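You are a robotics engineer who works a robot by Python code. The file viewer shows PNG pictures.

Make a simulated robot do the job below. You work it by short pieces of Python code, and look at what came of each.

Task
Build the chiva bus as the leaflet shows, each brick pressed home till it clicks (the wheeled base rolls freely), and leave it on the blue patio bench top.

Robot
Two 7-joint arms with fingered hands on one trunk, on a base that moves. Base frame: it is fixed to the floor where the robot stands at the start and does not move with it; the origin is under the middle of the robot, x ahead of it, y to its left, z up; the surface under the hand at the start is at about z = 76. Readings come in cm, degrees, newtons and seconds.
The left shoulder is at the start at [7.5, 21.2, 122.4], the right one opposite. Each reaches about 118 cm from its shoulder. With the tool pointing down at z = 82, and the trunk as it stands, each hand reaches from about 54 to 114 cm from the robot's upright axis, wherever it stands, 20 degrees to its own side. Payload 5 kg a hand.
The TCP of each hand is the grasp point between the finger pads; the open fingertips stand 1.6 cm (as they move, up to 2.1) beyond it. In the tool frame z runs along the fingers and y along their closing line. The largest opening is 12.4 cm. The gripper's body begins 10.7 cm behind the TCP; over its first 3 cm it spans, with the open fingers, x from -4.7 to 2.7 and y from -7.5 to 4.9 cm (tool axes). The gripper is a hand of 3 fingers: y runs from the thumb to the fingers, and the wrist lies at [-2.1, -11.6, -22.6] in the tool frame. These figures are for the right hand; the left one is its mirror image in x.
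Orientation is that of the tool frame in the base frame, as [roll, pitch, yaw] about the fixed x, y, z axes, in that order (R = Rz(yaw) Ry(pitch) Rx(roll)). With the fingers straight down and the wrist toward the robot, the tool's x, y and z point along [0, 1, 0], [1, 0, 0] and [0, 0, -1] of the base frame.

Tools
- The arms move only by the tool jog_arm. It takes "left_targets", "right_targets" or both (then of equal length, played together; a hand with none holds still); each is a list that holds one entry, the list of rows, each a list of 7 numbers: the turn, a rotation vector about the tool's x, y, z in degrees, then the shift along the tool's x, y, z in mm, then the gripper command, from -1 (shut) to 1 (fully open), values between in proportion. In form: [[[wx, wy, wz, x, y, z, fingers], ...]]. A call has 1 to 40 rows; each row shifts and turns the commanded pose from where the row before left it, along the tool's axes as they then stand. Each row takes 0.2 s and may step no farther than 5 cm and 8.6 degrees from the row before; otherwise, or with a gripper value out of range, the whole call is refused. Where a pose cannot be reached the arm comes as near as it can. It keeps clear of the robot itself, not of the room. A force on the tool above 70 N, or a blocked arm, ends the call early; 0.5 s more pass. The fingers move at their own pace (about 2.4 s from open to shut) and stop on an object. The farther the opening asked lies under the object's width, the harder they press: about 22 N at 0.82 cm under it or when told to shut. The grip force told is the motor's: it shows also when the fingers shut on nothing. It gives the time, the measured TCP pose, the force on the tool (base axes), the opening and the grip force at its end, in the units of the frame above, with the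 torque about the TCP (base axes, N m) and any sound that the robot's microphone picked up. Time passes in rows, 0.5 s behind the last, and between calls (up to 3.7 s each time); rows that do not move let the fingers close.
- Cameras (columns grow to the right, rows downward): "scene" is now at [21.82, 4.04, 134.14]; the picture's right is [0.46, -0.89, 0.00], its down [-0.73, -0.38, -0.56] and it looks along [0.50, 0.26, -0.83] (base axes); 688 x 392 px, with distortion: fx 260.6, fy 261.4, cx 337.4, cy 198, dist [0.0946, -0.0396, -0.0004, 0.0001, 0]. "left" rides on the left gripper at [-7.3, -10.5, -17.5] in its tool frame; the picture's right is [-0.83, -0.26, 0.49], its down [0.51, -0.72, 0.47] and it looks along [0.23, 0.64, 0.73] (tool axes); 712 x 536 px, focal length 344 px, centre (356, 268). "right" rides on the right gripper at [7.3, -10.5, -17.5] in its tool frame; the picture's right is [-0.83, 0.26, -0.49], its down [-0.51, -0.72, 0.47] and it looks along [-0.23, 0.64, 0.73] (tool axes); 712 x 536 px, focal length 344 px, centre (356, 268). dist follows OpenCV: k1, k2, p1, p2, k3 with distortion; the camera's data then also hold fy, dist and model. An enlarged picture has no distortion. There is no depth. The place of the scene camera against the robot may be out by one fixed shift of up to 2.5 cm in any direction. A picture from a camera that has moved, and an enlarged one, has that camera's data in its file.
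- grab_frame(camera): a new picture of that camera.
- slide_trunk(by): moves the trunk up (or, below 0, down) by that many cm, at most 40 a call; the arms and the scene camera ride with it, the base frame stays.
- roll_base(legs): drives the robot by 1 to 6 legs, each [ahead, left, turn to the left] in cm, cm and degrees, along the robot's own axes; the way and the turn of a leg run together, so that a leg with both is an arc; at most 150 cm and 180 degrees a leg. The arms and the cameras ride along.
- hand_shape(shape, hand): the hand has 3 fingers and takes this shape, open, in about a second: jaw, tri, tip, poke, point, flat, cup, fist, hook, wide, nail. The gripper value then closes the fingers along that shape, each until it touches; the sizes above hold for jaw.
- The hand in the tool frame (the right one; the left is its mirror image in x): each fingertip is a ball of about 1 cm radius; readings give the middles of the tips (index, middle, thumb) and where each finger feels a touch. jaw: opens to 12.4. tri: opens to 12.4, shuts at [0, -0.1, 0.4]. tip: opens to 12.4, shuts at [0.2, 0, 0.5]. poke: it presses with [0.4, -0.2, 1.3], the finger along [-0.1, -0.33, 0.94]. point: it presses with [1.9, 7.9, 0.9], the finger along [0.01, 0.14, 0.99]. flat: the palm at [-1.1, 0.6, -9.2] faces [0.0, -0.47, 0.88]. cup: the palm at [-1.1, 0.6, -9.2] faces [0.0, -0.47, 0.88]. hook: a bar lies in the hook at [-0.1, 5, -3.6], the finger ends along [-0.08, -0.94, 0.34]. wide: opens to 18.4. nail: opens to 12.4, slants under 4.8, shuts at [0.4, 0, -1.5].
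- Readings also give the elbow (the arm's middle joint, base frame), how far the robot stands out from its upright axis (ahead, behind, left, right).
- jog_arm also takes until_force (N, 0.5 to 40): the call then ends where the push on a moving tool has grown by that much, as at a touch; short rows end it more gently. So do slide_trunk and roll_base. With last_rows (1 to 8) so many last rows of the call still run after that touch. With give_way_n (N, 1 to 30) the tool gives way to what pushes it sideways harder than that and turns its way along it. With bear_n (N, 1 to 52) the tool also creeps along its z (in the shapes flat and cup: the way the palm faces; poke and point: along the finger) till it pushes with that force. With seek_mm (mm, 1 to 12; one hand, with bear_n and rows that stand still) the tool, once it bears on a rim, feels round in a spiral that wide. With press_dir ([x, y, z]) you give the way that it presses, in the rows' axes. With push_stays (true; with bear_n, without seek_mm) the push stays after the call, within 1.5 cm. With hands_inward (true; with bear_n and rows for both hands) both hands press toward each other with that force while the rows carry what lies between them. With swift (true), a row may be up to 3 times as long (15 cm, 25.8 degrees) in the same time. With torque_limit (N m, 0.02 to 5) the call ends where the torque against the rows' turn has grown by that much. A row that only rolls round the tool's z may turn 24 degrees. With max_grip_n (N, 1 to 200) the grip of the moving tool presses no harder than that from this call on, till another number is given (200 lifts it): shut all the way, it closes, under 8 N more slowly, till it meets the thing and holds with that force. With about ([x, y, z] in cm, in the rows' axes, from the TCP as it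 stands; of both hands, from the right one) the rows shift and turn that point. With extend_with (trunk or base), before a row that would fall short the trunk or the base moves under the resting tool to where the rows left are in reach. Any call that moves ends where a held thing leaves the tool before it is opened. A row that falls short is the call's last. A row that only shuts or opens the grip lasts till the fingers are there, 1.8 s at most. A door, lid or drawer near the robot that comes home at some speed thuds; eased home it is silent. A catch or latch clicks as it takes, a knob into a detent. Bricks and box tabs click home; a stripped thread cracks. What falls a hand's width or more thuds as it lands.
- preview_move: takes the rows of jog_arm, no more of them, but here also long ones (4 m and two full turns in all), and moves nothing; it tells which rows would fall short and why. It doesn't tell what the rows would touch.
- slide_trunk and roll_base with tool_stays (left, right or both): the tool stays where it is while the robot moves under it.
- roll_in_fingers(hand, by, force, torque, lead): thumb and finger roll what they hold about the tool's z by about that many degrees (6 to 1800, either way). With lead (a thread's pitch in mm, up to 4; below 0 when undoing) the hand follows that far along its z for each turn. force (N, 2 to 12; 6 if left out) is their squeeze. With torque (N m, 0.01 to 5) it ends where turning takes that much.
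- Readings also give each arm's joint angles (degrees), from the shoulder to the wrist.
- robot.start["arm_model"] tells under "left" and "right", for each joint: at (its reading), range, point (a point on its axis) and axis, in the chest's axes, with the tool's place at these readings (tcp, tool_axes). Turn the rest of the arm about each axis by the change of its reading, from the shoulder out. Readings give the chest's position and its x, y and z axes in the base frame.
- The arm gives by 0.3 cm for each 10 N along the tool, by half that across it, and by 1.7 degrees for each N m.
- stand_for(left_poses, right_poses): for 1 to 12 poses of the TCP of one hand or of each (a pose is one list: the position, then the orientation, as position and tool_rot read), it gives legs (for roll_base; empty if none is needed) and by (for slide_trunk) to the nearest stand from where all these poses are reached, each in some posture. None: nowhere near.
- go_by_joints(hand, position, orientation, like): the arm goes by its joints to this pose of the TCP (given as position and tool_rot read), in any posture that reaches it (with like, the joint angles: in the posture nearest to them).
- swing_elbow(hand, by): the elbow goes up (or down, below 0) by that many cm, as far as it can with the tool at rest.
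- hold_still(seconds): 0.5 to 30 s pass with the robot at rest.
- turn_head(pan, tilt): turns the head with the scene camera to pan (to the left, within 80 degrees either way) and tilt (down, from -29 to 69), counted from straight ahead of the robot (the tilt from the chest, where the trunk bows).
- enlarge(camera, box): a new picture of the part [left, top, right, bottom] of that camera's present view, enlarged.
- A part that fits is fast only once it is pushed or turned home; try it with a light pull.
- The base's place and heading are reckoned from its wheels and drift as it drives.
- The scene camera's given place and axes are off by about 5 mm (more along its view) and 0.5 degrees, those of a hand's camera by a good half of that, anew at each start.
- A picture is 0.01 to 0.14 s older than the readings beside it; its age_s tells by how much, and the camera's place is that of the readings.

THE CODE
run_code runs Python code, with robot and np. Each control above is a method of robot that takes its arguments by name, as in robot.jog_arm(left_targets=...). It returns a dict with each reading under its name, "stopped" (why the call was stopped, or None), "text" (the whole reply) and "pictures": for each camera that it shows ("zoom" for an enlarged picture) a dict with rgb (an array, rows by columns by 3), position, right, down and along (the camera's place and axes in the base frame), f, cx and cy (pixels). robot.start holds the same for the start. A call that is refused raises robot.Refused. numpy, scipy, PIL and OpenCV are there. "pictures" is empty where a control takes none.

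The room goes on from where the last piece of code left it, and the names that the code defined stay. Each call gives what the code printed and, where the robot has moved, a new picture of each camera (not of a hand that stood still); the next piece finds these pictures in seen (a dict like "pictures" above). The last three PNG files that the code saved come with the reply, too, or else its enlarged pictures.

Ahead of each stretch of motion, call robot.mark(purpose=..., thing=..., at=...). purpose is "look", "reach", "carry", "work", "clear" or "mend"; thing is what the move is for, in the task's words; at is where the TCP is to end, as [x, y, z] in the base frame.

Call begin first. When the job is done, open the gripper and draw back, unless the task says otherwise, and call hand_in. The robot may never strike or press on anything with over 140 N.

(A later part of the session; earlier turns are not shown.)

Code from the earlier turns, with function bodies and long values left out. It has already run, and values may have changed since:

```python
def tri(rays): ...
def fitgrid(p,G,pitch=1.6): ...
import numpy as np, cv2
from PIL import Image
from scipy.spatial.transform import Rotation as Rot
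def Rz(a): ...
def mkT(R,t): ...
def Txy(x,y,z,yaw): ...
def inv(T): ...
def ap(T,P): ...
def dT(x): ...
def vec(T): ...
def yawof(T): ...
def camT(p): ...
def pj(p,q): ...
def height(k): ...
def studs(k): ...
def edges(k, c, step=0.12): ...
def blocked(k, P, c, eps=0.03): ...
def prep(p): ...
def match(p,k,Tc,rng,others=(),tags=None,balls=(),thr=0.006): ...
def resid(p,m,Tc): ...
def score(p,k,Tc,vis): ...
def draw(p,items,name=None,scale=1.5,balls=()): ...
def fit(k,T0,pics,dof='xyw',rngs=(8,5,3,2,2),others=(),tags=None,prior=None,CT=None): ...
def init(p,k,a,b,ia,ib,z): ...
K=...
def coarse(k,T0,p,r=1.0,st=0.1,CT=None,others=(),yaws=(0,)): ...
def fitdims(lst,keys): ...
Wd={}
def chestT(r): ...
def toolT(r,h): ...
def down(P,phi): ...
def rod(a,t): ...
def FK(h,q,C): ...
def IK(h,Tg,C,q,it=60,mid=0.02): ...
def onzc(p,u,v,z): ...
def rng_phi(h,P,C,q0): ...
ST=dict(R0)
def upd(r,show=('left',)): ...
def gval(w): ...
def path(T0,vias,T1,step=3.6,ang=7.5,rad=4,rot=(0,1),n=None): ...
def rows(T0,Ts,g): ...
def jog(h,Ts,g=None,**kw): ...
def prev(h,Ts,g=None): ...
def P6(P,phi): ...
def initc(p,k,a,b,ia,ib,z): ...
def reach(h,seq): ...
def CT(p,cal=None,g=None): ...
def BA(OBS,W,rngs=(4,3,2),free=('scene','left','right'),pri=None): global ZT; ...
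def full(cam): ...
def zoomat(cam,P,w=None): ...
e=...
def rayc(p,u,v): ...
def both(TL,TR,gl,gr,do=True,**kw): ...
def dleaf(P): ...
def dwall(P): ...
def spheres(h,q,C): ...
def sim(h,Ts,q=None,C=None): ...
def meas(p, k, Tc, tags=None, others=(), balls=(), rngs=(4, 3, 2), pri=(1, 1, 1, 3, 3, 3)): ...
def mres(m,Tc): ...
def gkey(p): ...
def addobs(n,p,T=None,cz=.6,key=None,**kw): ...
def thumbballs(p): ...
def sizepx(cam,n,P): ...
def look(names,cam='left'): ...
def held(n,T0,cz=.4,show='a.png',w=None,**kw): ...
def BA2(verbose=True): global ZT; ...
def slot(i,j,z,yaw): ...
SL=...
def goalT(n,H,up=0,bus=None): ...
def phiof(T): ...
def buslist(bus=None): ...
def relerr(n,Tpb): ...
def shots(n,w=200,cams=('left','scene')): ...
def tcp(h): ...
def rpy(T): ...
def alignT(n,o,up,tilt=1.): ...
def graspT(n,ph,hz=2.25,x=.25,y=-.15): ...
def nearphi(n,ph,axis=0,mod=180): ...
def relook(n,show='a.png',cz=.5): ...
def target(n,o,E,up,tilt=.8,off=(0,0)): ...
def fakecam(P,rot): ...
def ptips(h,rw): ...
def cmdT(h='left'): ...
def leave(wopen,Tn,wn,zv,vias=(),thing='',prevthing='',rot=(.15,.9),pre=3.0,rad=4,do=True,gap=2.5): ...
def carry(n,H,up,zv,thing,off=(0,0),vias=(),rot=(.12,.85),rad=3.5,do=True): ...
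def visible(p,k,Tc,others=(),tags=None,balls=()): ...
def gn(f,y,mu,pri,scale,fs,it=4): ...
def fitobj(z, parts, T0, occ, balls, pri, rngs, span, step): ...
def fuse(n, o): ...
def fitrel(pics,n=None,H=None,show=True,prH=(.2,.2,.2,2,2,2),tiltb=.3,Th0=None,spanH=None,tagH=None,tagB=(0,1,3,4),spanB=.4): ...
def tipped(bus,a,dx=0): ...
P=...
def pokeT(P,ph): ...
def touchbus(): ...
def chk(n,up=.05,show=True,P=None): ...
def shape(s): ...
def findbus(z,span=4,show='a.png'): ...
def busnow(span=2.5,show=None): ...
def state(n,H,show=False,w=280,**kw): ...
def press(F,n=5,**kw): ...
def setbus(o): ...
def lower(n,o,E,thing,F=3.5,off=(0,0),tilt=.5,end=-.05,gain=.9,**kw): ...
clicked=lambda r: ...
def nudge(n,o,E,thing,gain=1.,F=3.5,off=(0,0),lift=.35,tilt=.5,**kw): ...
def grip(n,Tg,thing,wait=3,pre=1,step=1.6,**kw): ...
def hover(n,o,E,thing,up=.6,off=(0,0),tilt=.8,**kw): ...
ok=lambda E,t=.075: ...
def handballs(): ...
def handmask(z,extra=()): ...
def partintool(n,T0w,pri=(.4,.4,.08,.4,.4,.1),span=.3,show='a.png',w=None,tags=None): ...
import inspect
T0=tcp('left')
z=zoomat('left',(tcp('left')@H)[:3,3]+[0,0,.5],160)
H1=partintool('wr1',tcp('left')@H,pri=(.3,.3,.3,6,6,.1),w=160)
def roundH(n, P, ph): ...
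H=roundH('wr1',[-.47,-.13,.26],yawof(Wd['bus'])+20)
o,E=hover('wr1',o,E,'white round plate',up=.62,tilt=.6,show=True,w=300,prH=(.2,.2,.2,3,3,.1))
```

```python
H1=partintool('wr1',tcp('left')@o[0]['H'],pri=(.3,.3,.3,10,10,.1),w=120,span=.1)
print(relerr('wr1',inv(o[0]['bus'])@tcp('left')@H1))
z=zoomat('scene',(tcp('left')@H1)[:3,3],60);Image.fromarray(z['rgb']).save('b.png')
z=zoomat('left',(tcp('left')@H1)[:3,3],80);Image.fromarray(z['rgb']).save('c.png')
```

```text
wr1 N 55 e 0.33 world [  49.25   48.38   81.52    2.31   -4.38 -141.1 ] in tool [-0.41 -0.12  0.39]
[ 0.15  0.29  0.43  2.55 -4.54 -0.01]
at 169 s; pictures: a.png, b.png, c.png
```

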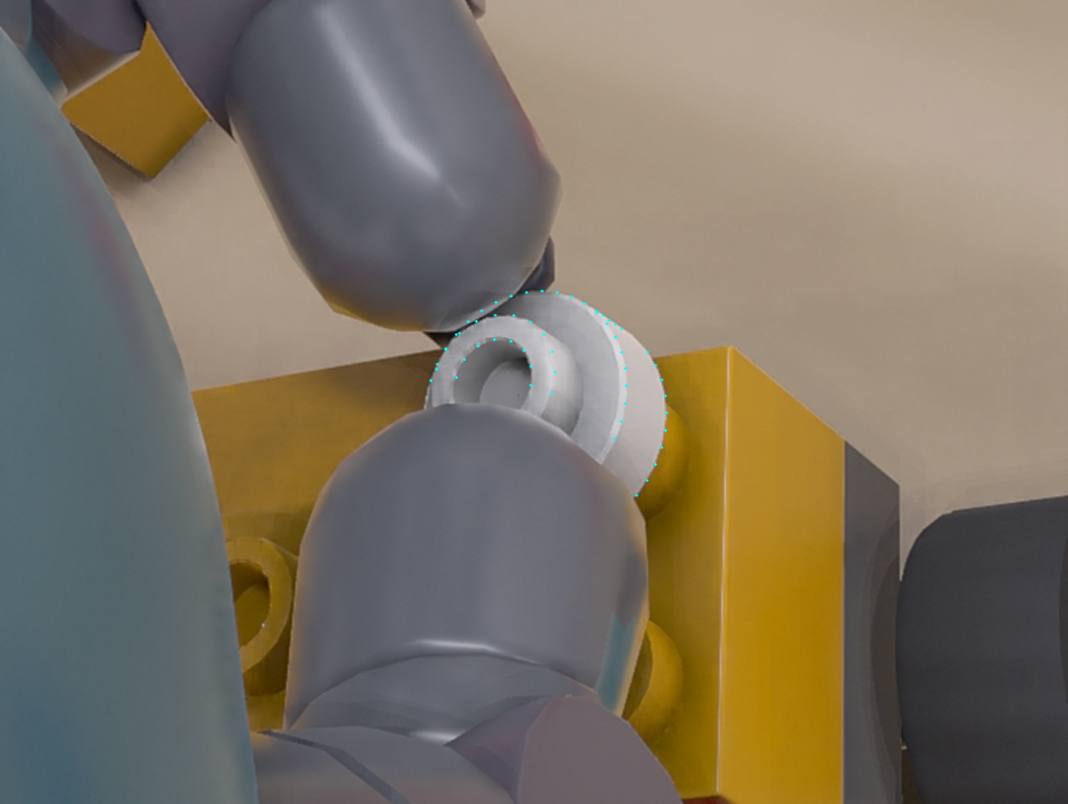

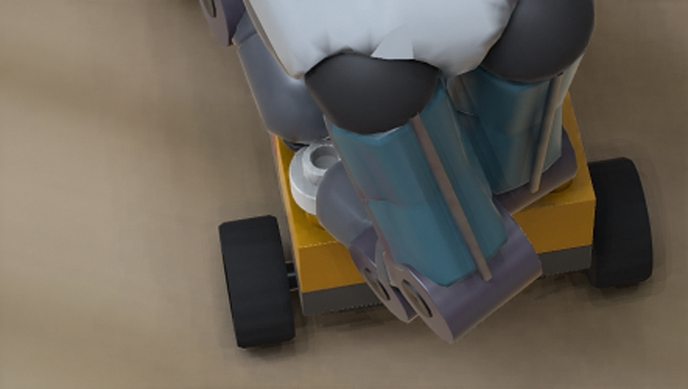

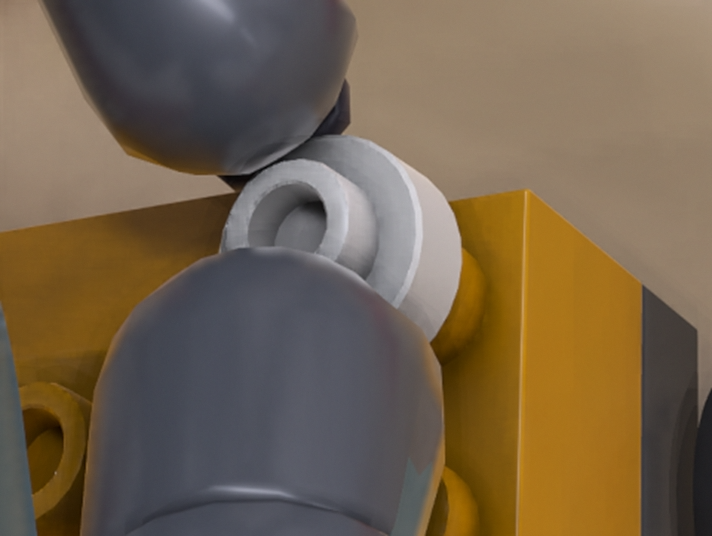

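```python
o,E=lower('wr1',o,E,'white round plate',F=3.0,tilt=.45,end=0.,show=True,w=260,prH=(.15,.15,.15,5,5,.1))
```

```text
t 170.7 stopped stopped in row 6 (left hand): the force on the tool changed by as much as was asked; the commanded pose now lies on the row's line, as far along as the tool got ["left joints allow a turn about the tool's z of: [140.0, -110.0]", 'stops so far: 1', "stopped in row 6 (left hand): the force on the tool changed by as much as was asked; the commanded pose now lies on the row's line, as far along as the tool got"]
   left [49.38, 48.11, 81.38] [-180.0, 0.4, -31.0] F [-0.1, 1.0, -0.1] M [0.0, -0.01, -0.02] w 0.52 g 6.0 [[-0.62, 1.15, -1.44], [1.27, -0.28, -7.08], [-0.32, -1.76, -1.6]] [88.9, 62.5, -79.3, 118.7, 106.5, -69.7, -73.8] [('left_touch', [[-0.43, 0.44, -0.55], None, [-0.51, -1.08, -0.5]])]
left: bus N167 e0.25 [  55.13   50.2    78.15   -0.27    0.11 -140.23] | part N41 e0.55 off [-0.08 -0.18  0.54  3.76  2.7  -0.64] in tool [-0.63 -0.49 -0.15]
scene: bus N129 e0.26 [  54.82   50.22   78.37   -0.26    0.04 -140.13] | part N47 e0.75 off [-0.18 -0.07  0.18  8.7   1.35 -0.9 ] in tool [-0.77 -0.41 -0.01]
fused [-0.04 -0.11  0.45  5.02  2.56 -0.74] sd [0.01 0.02 0.02 0.43 0.49 0.26] chi2 36.5
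at 171 s; pictures: scene, left, a.png, b.png
```

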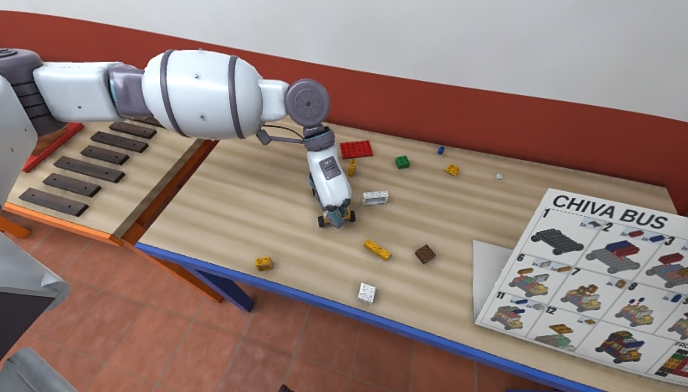

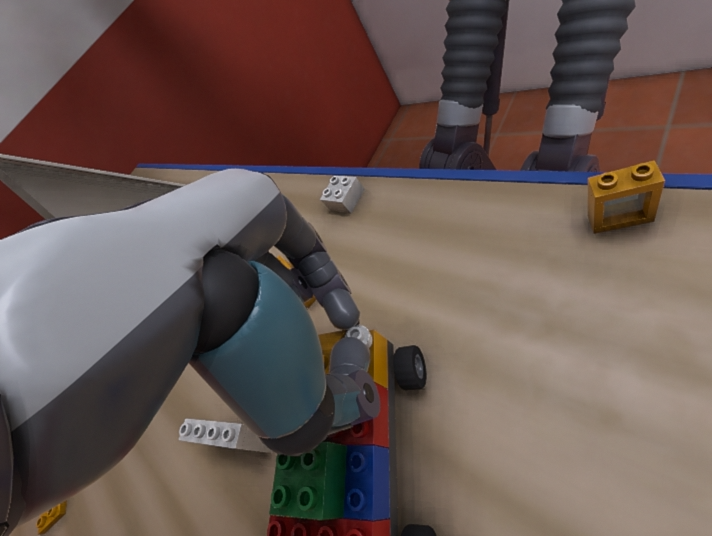

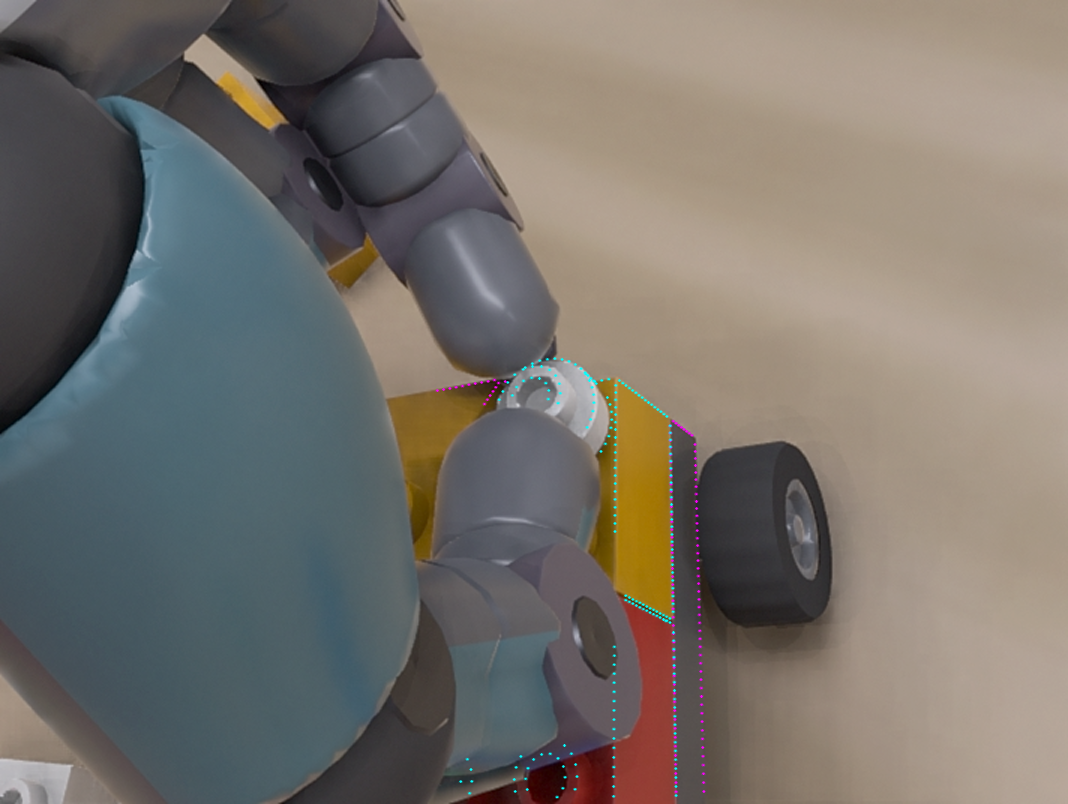

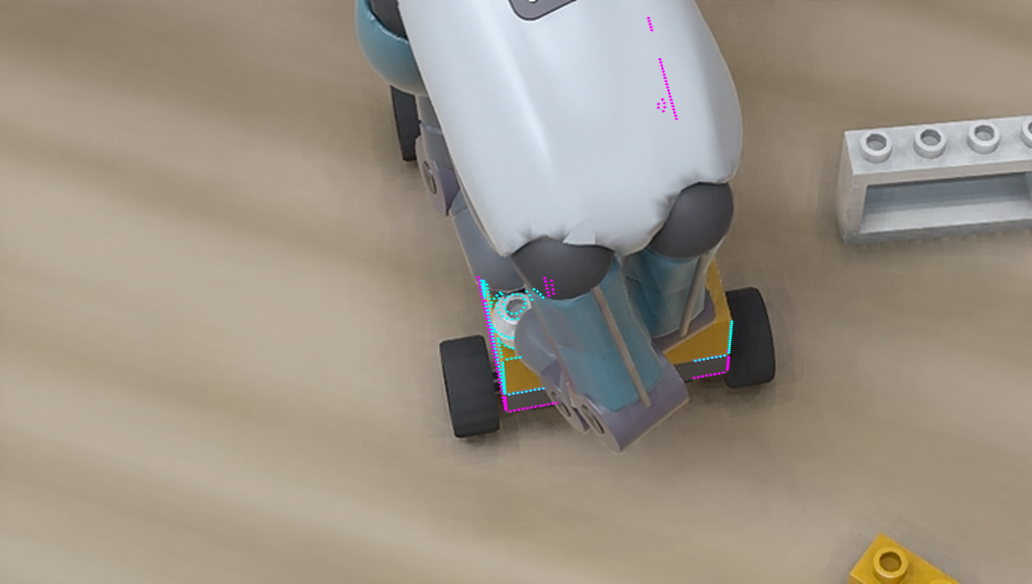

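```python
H1=partintool('wr1',tcp('left')@o[0]['H'],pri=(.2,.2,.2,10,10,.1),w=110,span=.2)
print(relerr('wr1',inv(o[0]['bus'])@tcp('left')@H1))
z=zoomat('scene',(tcp('left')@H1)[:3,3],60);Image.fromarray(z['rgb']).resize((1376,778),Image.LANCZOS).save('b.png')
z=zoomat('left',(tcp('left')@H1)[:3,3],80);Image.fromarray(z['rgb']).save('c.png')
print(touchbus())
```

```text
wr1 N 39 e 0.36 world [  49.28   48.39   81.26    4.56    4.39 -140.68] in tool [-0.48 -0.3   0.16]
[ 0.05  0.03  0.21  4.77  4.39 -0.69]
[array([ 6.41, -1.79,  3.84]), None, array([ 5.01, -2.38,  3.8 ])]
at 171 s; pictures: a.png, b.png, c.png
```

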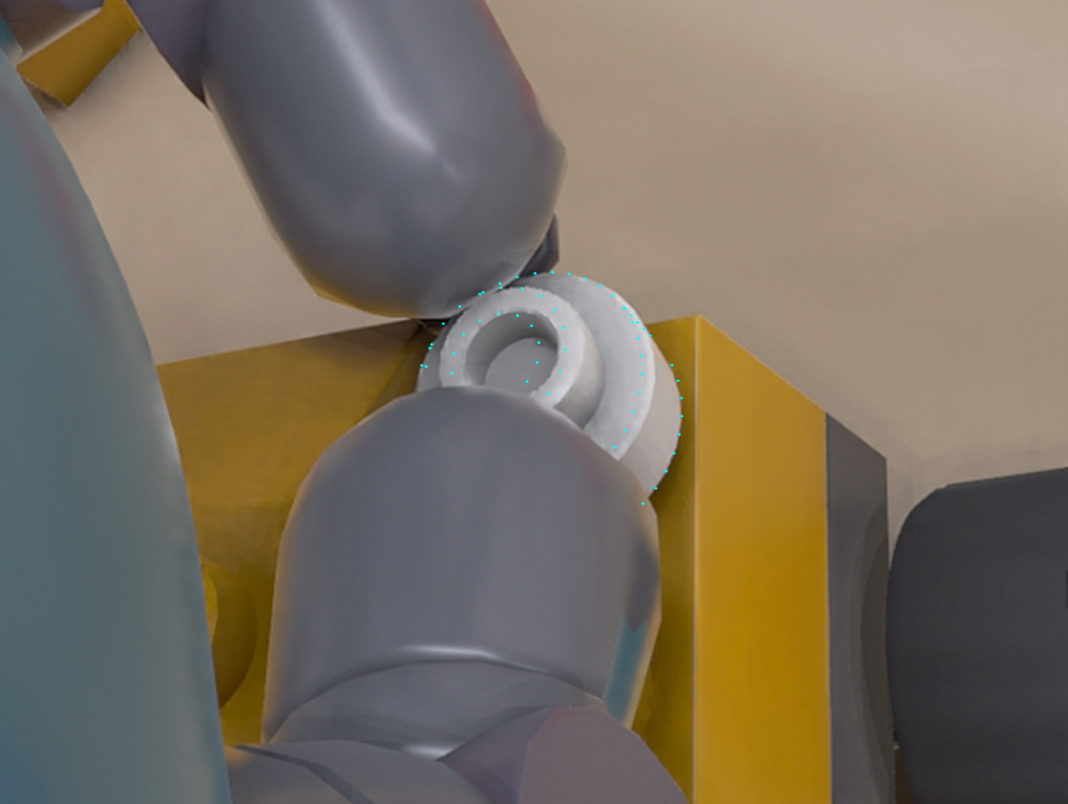

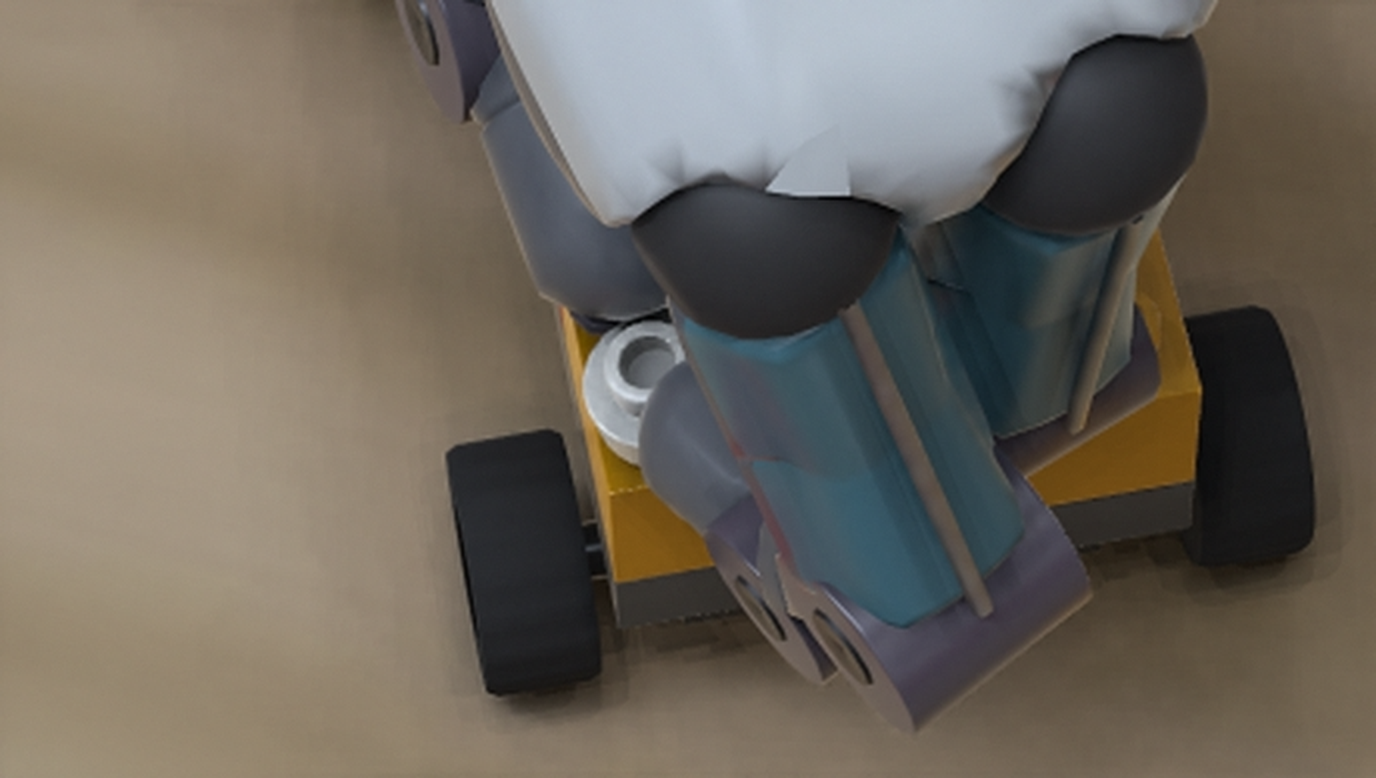

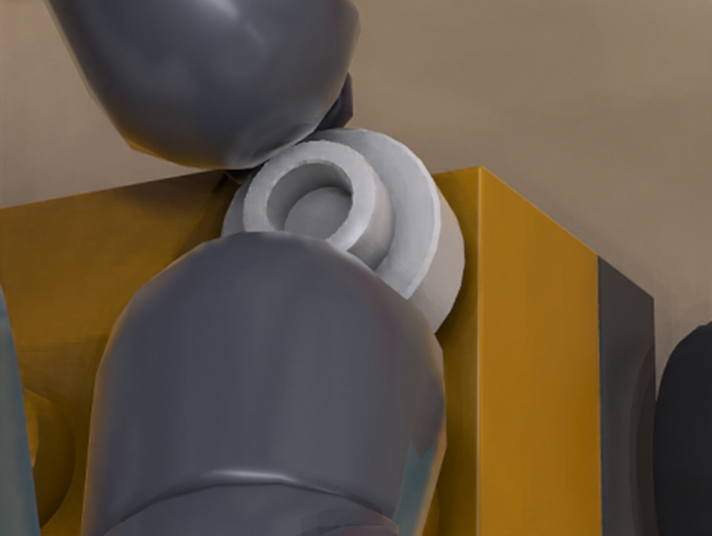

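```python
def multitilt(n,T0w,tl=(-15,-7,0,7,15),w=110,show='a.png',cam='left',pri=(.15,.15,.15,5,5,.1),hc=.6):
    zz=zoomat(cam,T0w[:3,3]+[0,0,height(K[n])*.7],w);handmask(zz);Ci=inv(CT(zz));Tt=Ci@tcp('left');Bf,Bt=handballs();bl=[(ap(Tt,c),r*.95) for c,r in (Bt if cam=='left' else Bf)]
    res=[]
    for a in tl:
        for b in tl:
            T=T0w@Txy(0,0,hc,0)@dT(np.array([0,0,0,a,b,0.]))@Txy(0,0,-hc,0)
            m=fitobj(zz,[(K[n],np.eye(4),None)],Ci@T,[],bl,pri,(6,4,3,2),.15,.05)
            v=visible(zz,K[n],m['Tc'],[],None,bl);res.append((score(zz,K[n],m['Tc'],v),a,b,m))
    res.sort(key=lambda t:-t[0])
    for s,a,b,m in res[:4]:print(round(s,2),a,b,m['N'],round(m['e'],2),relerr(n,inv(o[0]['bus'])@CT(zz)@m['Tc']),(inv(Tt)@m['Tc'])[:3,3])
    if show:draw(zz,[(K[n],res[0][3]['Tc'])],show,balls=bl)
    return inv(Tt)@res[0][3]['Tc']
Tw=mkT((o[0]['bus']@SL['wr1'])[:3,:3],(tcp('left')@H1)[:3,3]+[0,0,.1])
H2=multitilt('wr1',Tw)
print(rpy(o[0]['bus']),rpy(Wd['bus']))
o,E=state('wr1',H2,False,w=260,prH=(.1,.1,.1,3,3,.1))
z=o[1]['z'];draw(z,[(K['wr1'],o[1]['mh']['Tc'])],'b.png')
```

```text
0.46 15 7 57 0.32 [ 0.13  0.15  0.04 12.    4.48 -0.15] [-0.39 -0.19  0.33]
0.46 15 0 57 0.32 [ 0.13  0.15  0.05 12.04  4.32  0.57] [-0.39 -0.19  0.33]
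0.46 7 0 56 0.31 [ 0.14  0.16  0.04 11.91  3.95  0.24] [-0.39 -0.18  0.34]
0.39 7 15 45 0.35 [-0.    0.03  0.2   9.72  8.31 -0.77] [-0.46 -0.36  0.18]
[  55.13   50.2    78.16   -0.19   -0.03 -140.16] [  55.05   50.37   78.13    0.      0.   -141.  ]
left: bus N167 e0.24 [  55.13   50.2    78.15   -0.3     0.11 -140.22] | part N51 e0.22 off [ 0.09  0.09  0.14 10.93  4.96  0.04] in tool [-0.43 -0.24  0.26]
scene: bus N136 e0.25 [  54.82   50.22   78.37   -0.28   -0.01 -140.14] | part N46 e0.35 off [-0.23  0.04 -0.09 11.89  4.6  -0.14] in tool [-0.65 -0.43  0.25]
fused [ 0.01  0.    0.32 11.04  5.14  0.03] sd [0.01 0.02 0.02 0.36 0.42 0.26] chi2 12.2
at 171 s; pictures: a.png, b.png
```

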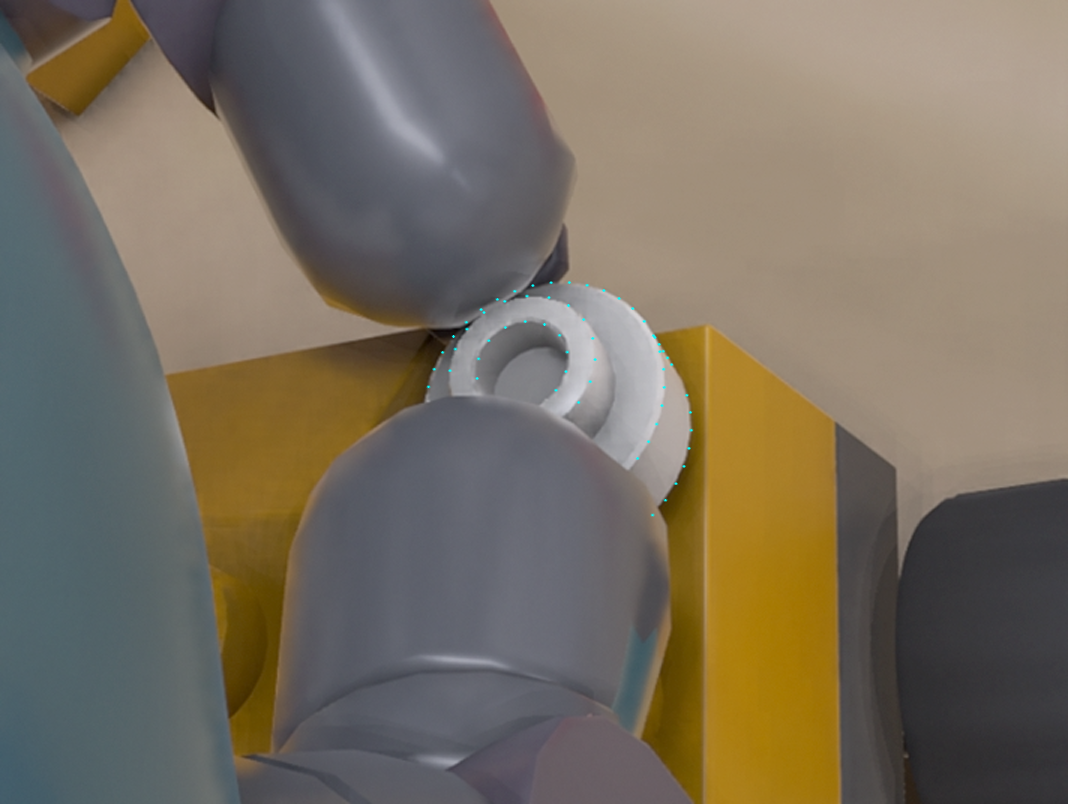

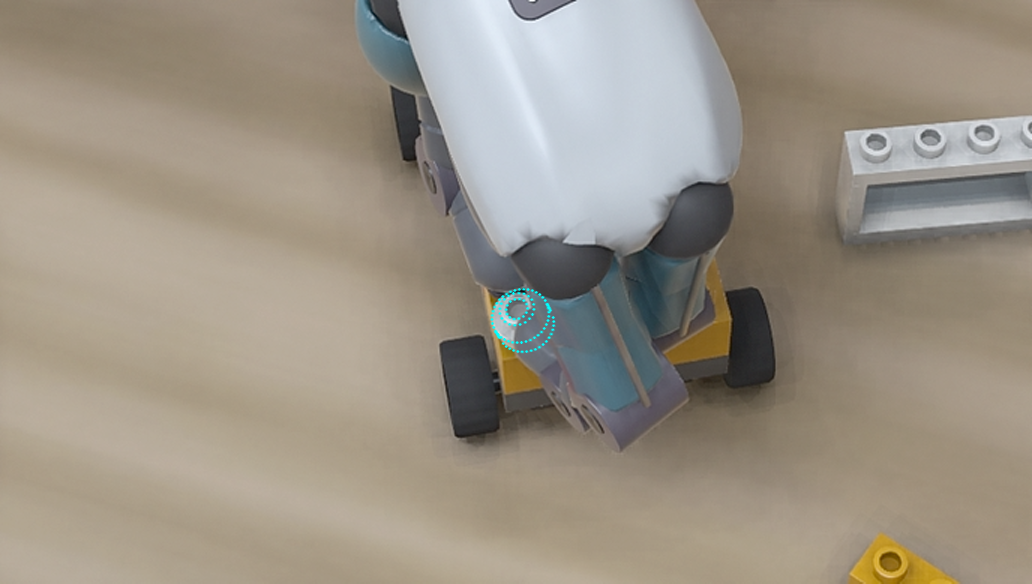

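```python
setbus(o);B=o[0]['bus'];c=ap(B,SL['wr1'][:3,3]+E[:3])
Rw=B[:3,:3]@Rot.from_rotvec(np.radians([-E[3]*.7,-E[4]*.7,0])).as_matrix()@Rz(9)@B[:3,:3].T
T0=tcp('left');T1=mkT(Rw,c-Rw@c)@T0
T2=T1.copy();T2[2,3]-=.2
Tc=cmdT();print(phiof(T1),rpy(T1));sim('left',[T1])
robot.mark(purpose='work',thing='white round plate',at=[float(a) for a in T2[:3,3]])
Ts=[mkT(Rot.from_rotvec(Rot.from_matrix(Rw).as_rotvec()*u).as_matrix(),c-Rot.from_rotvec(Rot.from_matrix(Rw).as_rotvec()*u).as_matrix()@c)@T0 for u in(.2,.45,.7,.9,1)]+path(T1,[],T2,n=3)
r=jog('left',Ts,until_force=3.0)
H2=multitilt('wr1',tcp('left')@o[0]['H'],tl=(-7,0,7))
o,E=state('wr1',H2,False,w=260,prH=(.1,.1,.1,3,3,.1))
z=o[1]['z'];draw(z,[(K['wr1'],o[1]['mh']['Tc'])],'b.png')
```

```text
cmd-meas [-0.06  0.17  0.  ] [0.19 0.04 0.2 ] 6
-111.96834816231538 [  49.62   47.92   81.35 -179.47    8.74  -21.89]
left leaf (30.5, 'hand', 0) wall (20.9, 'fore', 0) err 0.0 q [ 90.  61. -80. 116. 107. -71. -62.] elbow [ 31.4   90.37 110.26]
t 173.1 stopped stopped in row 8 (left hand): the force on the tool changed by as much as was asked; the commanded pose now lies on the row's line, as far along as the tool got ["left joints allow a turn about the tool's z of: [140.0, -190.0]", 'stops so far: 1', "stopped in row 8 (left hand): the force on the tool changed by as much as was asked; the commanded pose now lies on the row's line, as far along as the tool got"]
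   left [49.36, 48.07, 81.34] [-179.1, 8.6, -22.2] F [-0.3, 1.1, 0.1] M [-0.01, 0.02, -0.01] w 0.5 g 5.4 [[-0.62, 1.15, -1.44], [1.26, -0.39, -6.81], [-0.32, -1.76, -1.6]] [89.5, 60.9, -79.8, 116.4, 107.2, -71.3, -62.7] [('left_touch', [[-0.62, 0.43, -0.51], None, [-0.54, -0.98, -0.61]])]
0.44 0 -7 62 0.45 [-0.01  0.1   0.17  5.5   6.43  8.68] [-0.41 -0.21  0.34]
0.44 7 7 62 0.43 [-0.02  0.09  0.18  5.58  6.59  8.48] [-0.41 -0.22  0.33]
0.44 7 0 62 0.45 [-0.02  0.09  0.18  5.53  6.55  8.68] [-0.41 -0.22  0.33]
0.44 0 0 62 0.45 [-0.02  0.09  0.18  5.49  6.54  8.49] [-0.41 -0.22  0.33]
left: bus N100 e0.16 [  55.5    50.56   78.39   -0.17    0.17 -139.8 ] | part N59 e0.19 off [ 0.47  0.08 -0.05  5.02  6.66  8.3 ] in tool [-0.42 -0.24  0.3 ]
scene: bus N145 e0.60 [  55.24   50.41   78.21   -0.09    0.36 -140.86] | part N56 e0.21 off [ 0.17 -0.01  0.14  4.87  6.11  9.34] in tool [-0.63 -0.4   0.36]
fused [ 0.32 -0.06  0.38  4.91  7.09  8.81] sd [0.01 0.02 0.02 0.33 0.4  0.26] chi2 37.7
at 173 s; pictures: scene, left, a.png, b.png
```

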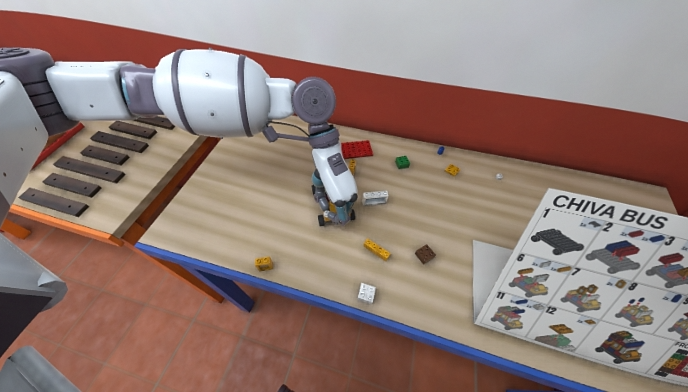

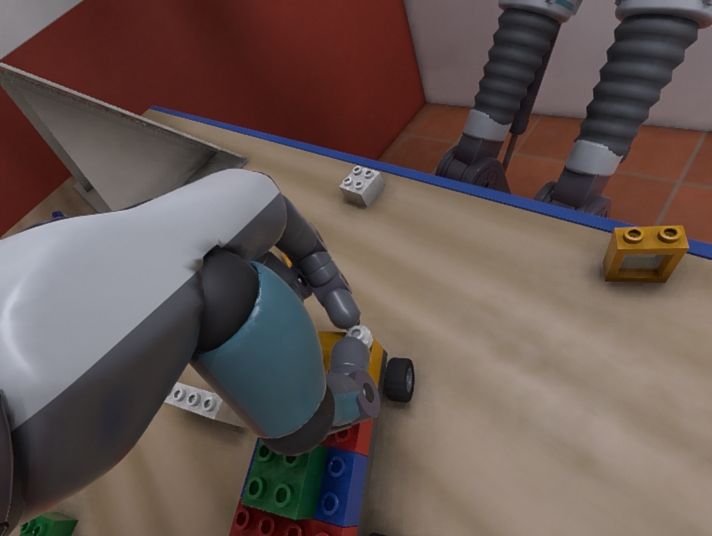

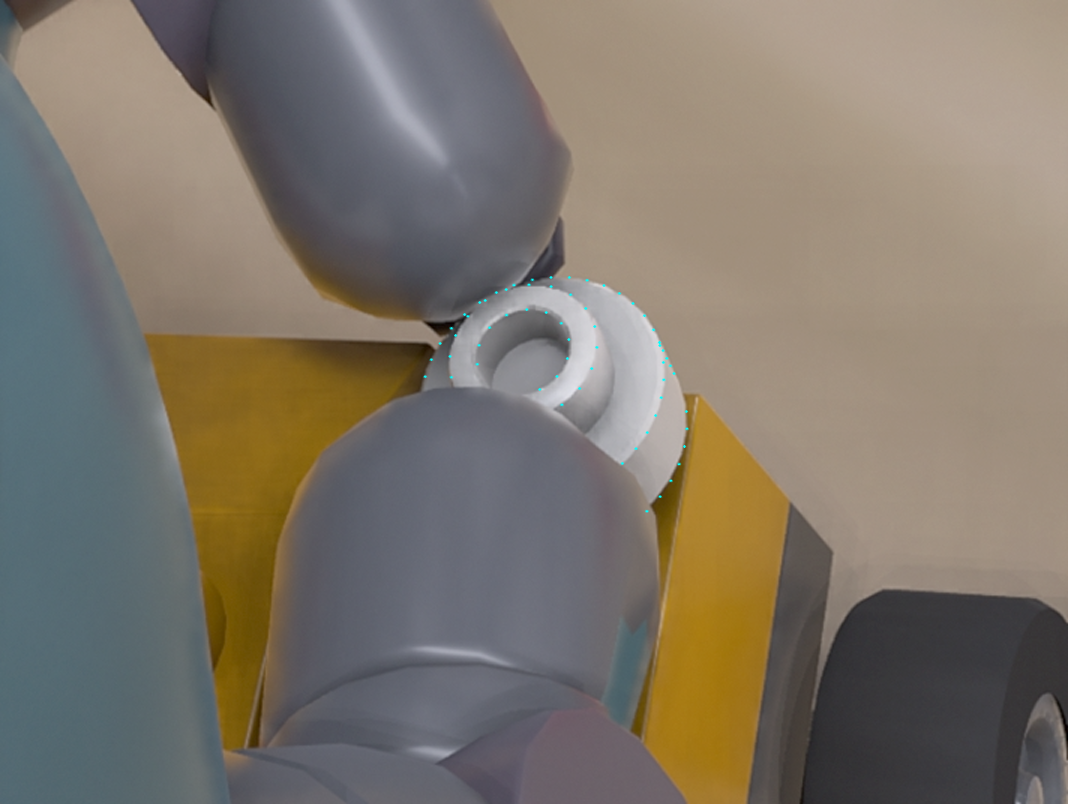

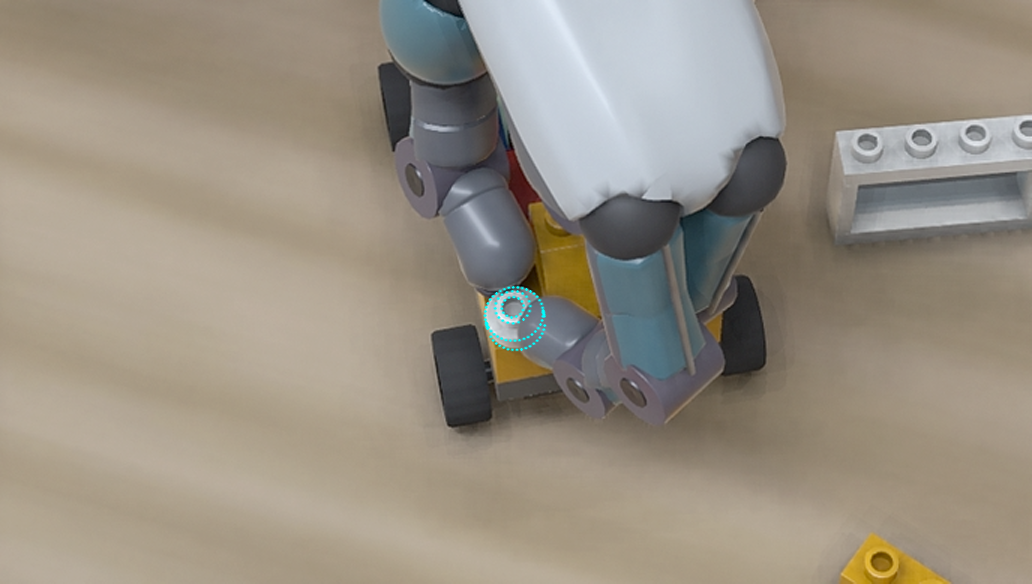

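```python
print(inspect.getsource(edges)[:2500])
z=zoomat('left',(tcp('left')@H2)[:3,3]+[0,0,.8],64);Image.fromarray(z['rgb']).resize((1424,1072),Image.LANCZOS).save('a.png');ZL=z
z=zoomat('scene',(tcp('left')@H2)[:3,3]+[0,0,.8],44);Image.fromarray(z['rgb']).resize((1376,784),Image.LANCZOS).save('b.png');ZS=z
print(ZL['rgb'].shape,ZS['rgb'].shape)
```

```text
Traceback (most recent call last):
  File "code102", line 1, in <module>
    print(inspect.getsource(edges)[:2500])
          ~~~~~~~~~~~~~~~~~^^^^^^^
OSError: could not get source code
at 173 s; pictures: none, as the robot has not moved
```

```python
z=zoomat('left',(tcp('left')@H2)[:3,3]+[0,0,.8],64);Image.fromarray(z['rgb']).resize((1424,1072),Image.LANCZOS).save('a.png');ZL=z
z=zoomat('scene',(tcp('left')@H2)[:3,3]+[0,0,.8],44);Image.fromarray(z['rgb']).resize((1376,784),Image.LANCZOS).save('b.png');ZS=z
print(ZL['rgb'].shape,ZS['rgb'].shape)
e=edges(K['slope']);print([ (type(a),np.shape(a)) for a in e]);P=np.array(e[0]);print(np.unique(P[np.abs(np.abs(P[:,1])-1.58)<.03][:,[0,2]].round(2),axis=0)[-12:]);print(np.abs(P[:,1]).max())
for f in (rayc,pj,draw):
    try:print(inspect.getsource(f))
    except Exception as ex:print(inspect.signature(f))
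```

```text
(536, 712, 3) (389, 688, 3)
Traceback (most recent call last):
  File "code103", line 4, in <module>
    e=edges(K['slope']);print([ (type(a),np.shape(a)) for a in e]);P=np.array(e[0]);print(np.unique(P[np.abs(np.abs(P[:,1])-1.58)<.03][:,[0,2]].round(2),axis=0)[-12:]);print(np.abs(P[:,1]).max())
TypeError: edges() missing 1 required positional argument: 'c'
at 173 s; pictures: a.png, b.png
```

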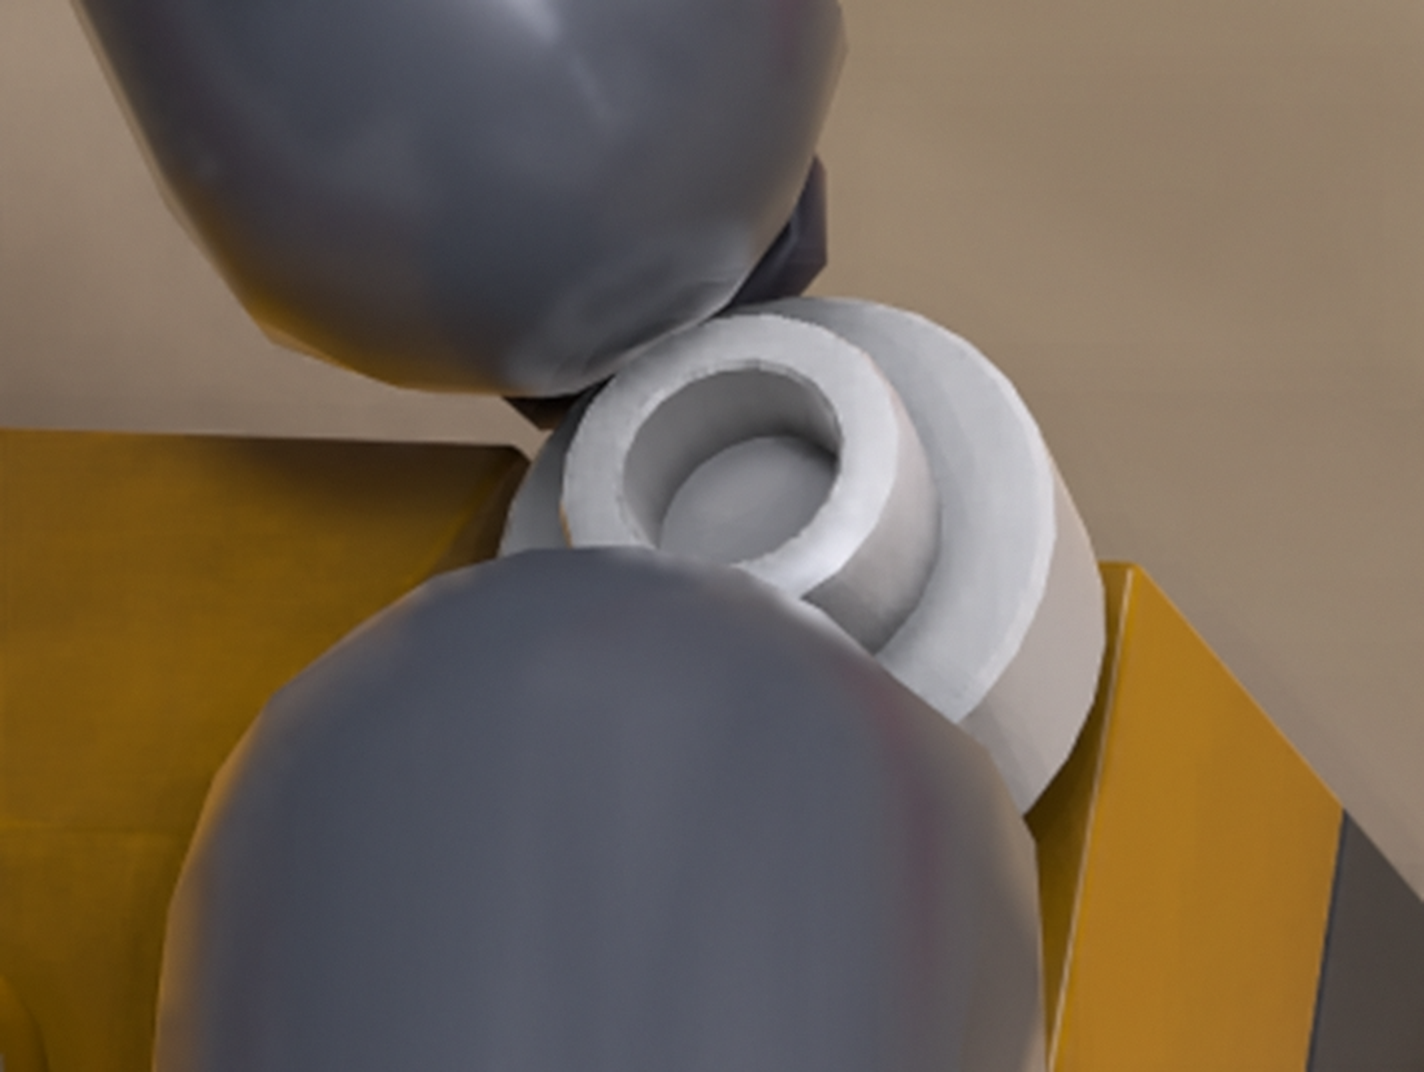

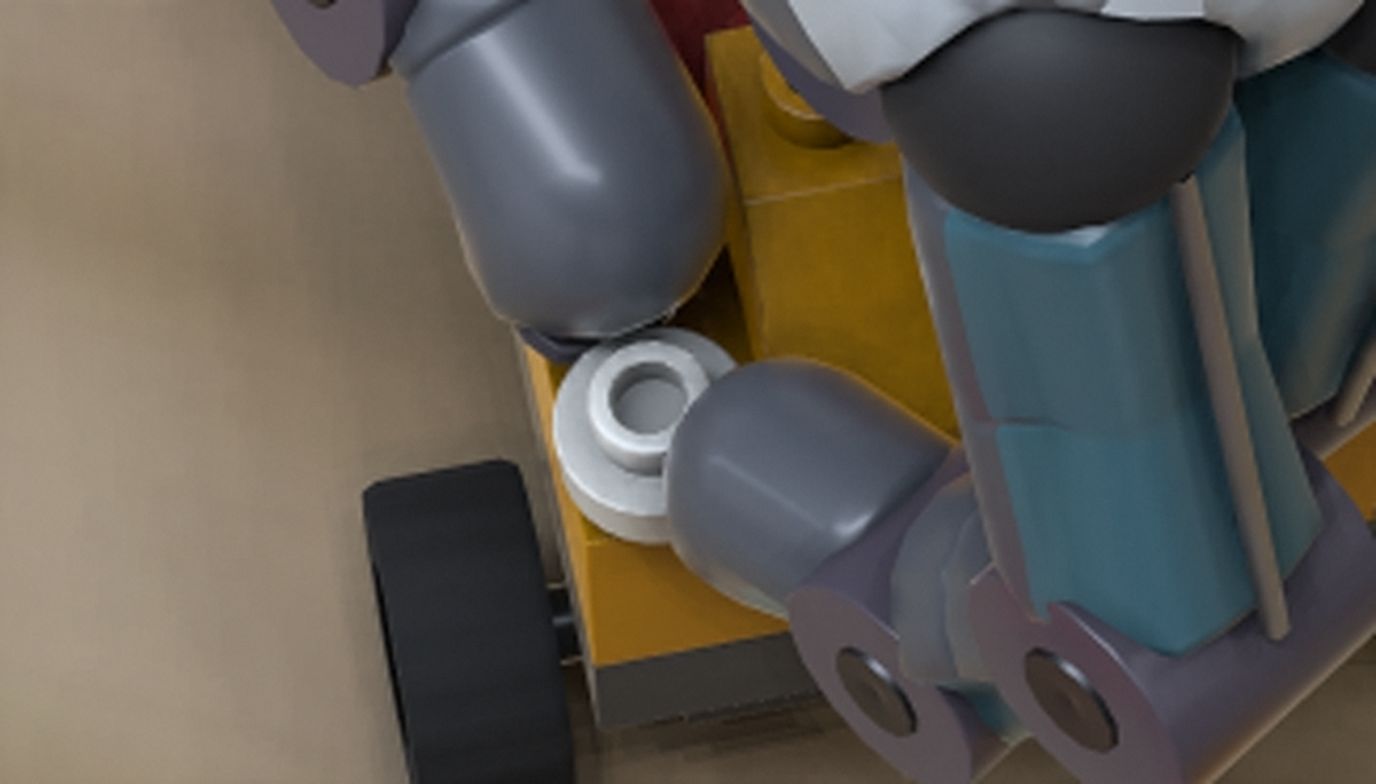

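```python
e=edges(K['slope'],np.array([10,-10,20.]));P=np.array(e[0]);Q=P[np.abs(P[:,1]+1.58)<.04];print(np.abs(P[:,1]).max(),P[:,0].max(),Q[Q[:,0]>1.5][:,[0,2]].round(2).tolist())
Tt=tcp('left');C=inv(Tt)@CT(ZL)
def pxtool(z,C,uv,zt):
    d=C[:3,:3]@np.array([(uv[0]/2-z['cx'])/z['f'],(uv[1]/2-z['cy'])/z['f'],1]);return C[:3,3]+d*(zt-C[2,3])/d[2]
for zt in(-.25,-.45):print(zt,[pxtool(ZL,C,u,zt) for u in((545,428),(826,265),(503,399),(818,158))])
print('cam in tool',C[:3,3])
o,E=state('wr1',H2,True,w=300,prH=(.1,.1,.1,3,3,.1))
Pw=o[0]['bus']@mkT(Rot.from_rotvec(np.radians(E[3:])).as_matrix(),SL['wr1'][:3,3]+E[:3]);Hf=inv(Tt)@Pw;print(Hf)
Tb=inv(o[0]['bus'])@Tt
print('nail in bus',[ap(Tb,pxtool(ZL,C,u,-.3)) for u in((545,428),(826,265))],'tips',[ap(Tb,t) for t in ST['left_fingertips']])
```

```text
1.57 1.57 [[1.57, 0.12], [1.57, 0.24], [1.57, 0.35], [1.57, 0.47], [1.57, 0.58]]
-0.25 [array([-0.02,  0.52, -0.25]), array([-0.97,  0.54, -0.25]), array([ 0.08,  0.67, -0.25]), array([-1.04,  0.86, -0.25])]
-0.45 [array([-0.1 ,  0.39, -0.45]), array([-1.05,  0.41, -0.45]), array([-0.01,  0.54, -0.45]), array([-1.12,  0.73, -0.45])]
cam in tool [ -7.5  -10.53 -17.56]
left: bus N137 e0.27 [  55.49   50.49   78.26   -0.02    0.05 -139.7 ] | part N59 e0.26 off [0.43 0.03 0.09 4.84 6.43 8.18] in tool [-0.43 -0.23  0.3 ]
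scene: bus N149 e0.60 [  55.25   50.41   78.2    -0.06    0.35 -140.88] | part N56 e0.21 off [ 0.18 -0.01  0.15  4.86  6.07  9.37] in tool [-0.63 -0.39  0.35]
fused [ 0.32 -0.07  0.39  4.85  6.75  8.67] sd [0.01 0.02 0.02 0.36 0.42 0.26] chi2 27.5
[[-0.3   0.91 -0.27 -0.52]
 [ 0.94  0.33  0.06 -0.39]
 [ 0.14 -0.23 -0.96  0.04]
 [ 0.    0.    0.    1.  ]]
nail in bus [array([ 6.46, -1.59,  3.53]), array([ 6.91, -2.41,  3.67])] tips [array([ 7.24, -1.63,  4.73]), array([4.7 , 0.02, 9.79]), array([ 4.52, -2.71,  4.89])]
at 173 s; pictures: a.png, b.png
```

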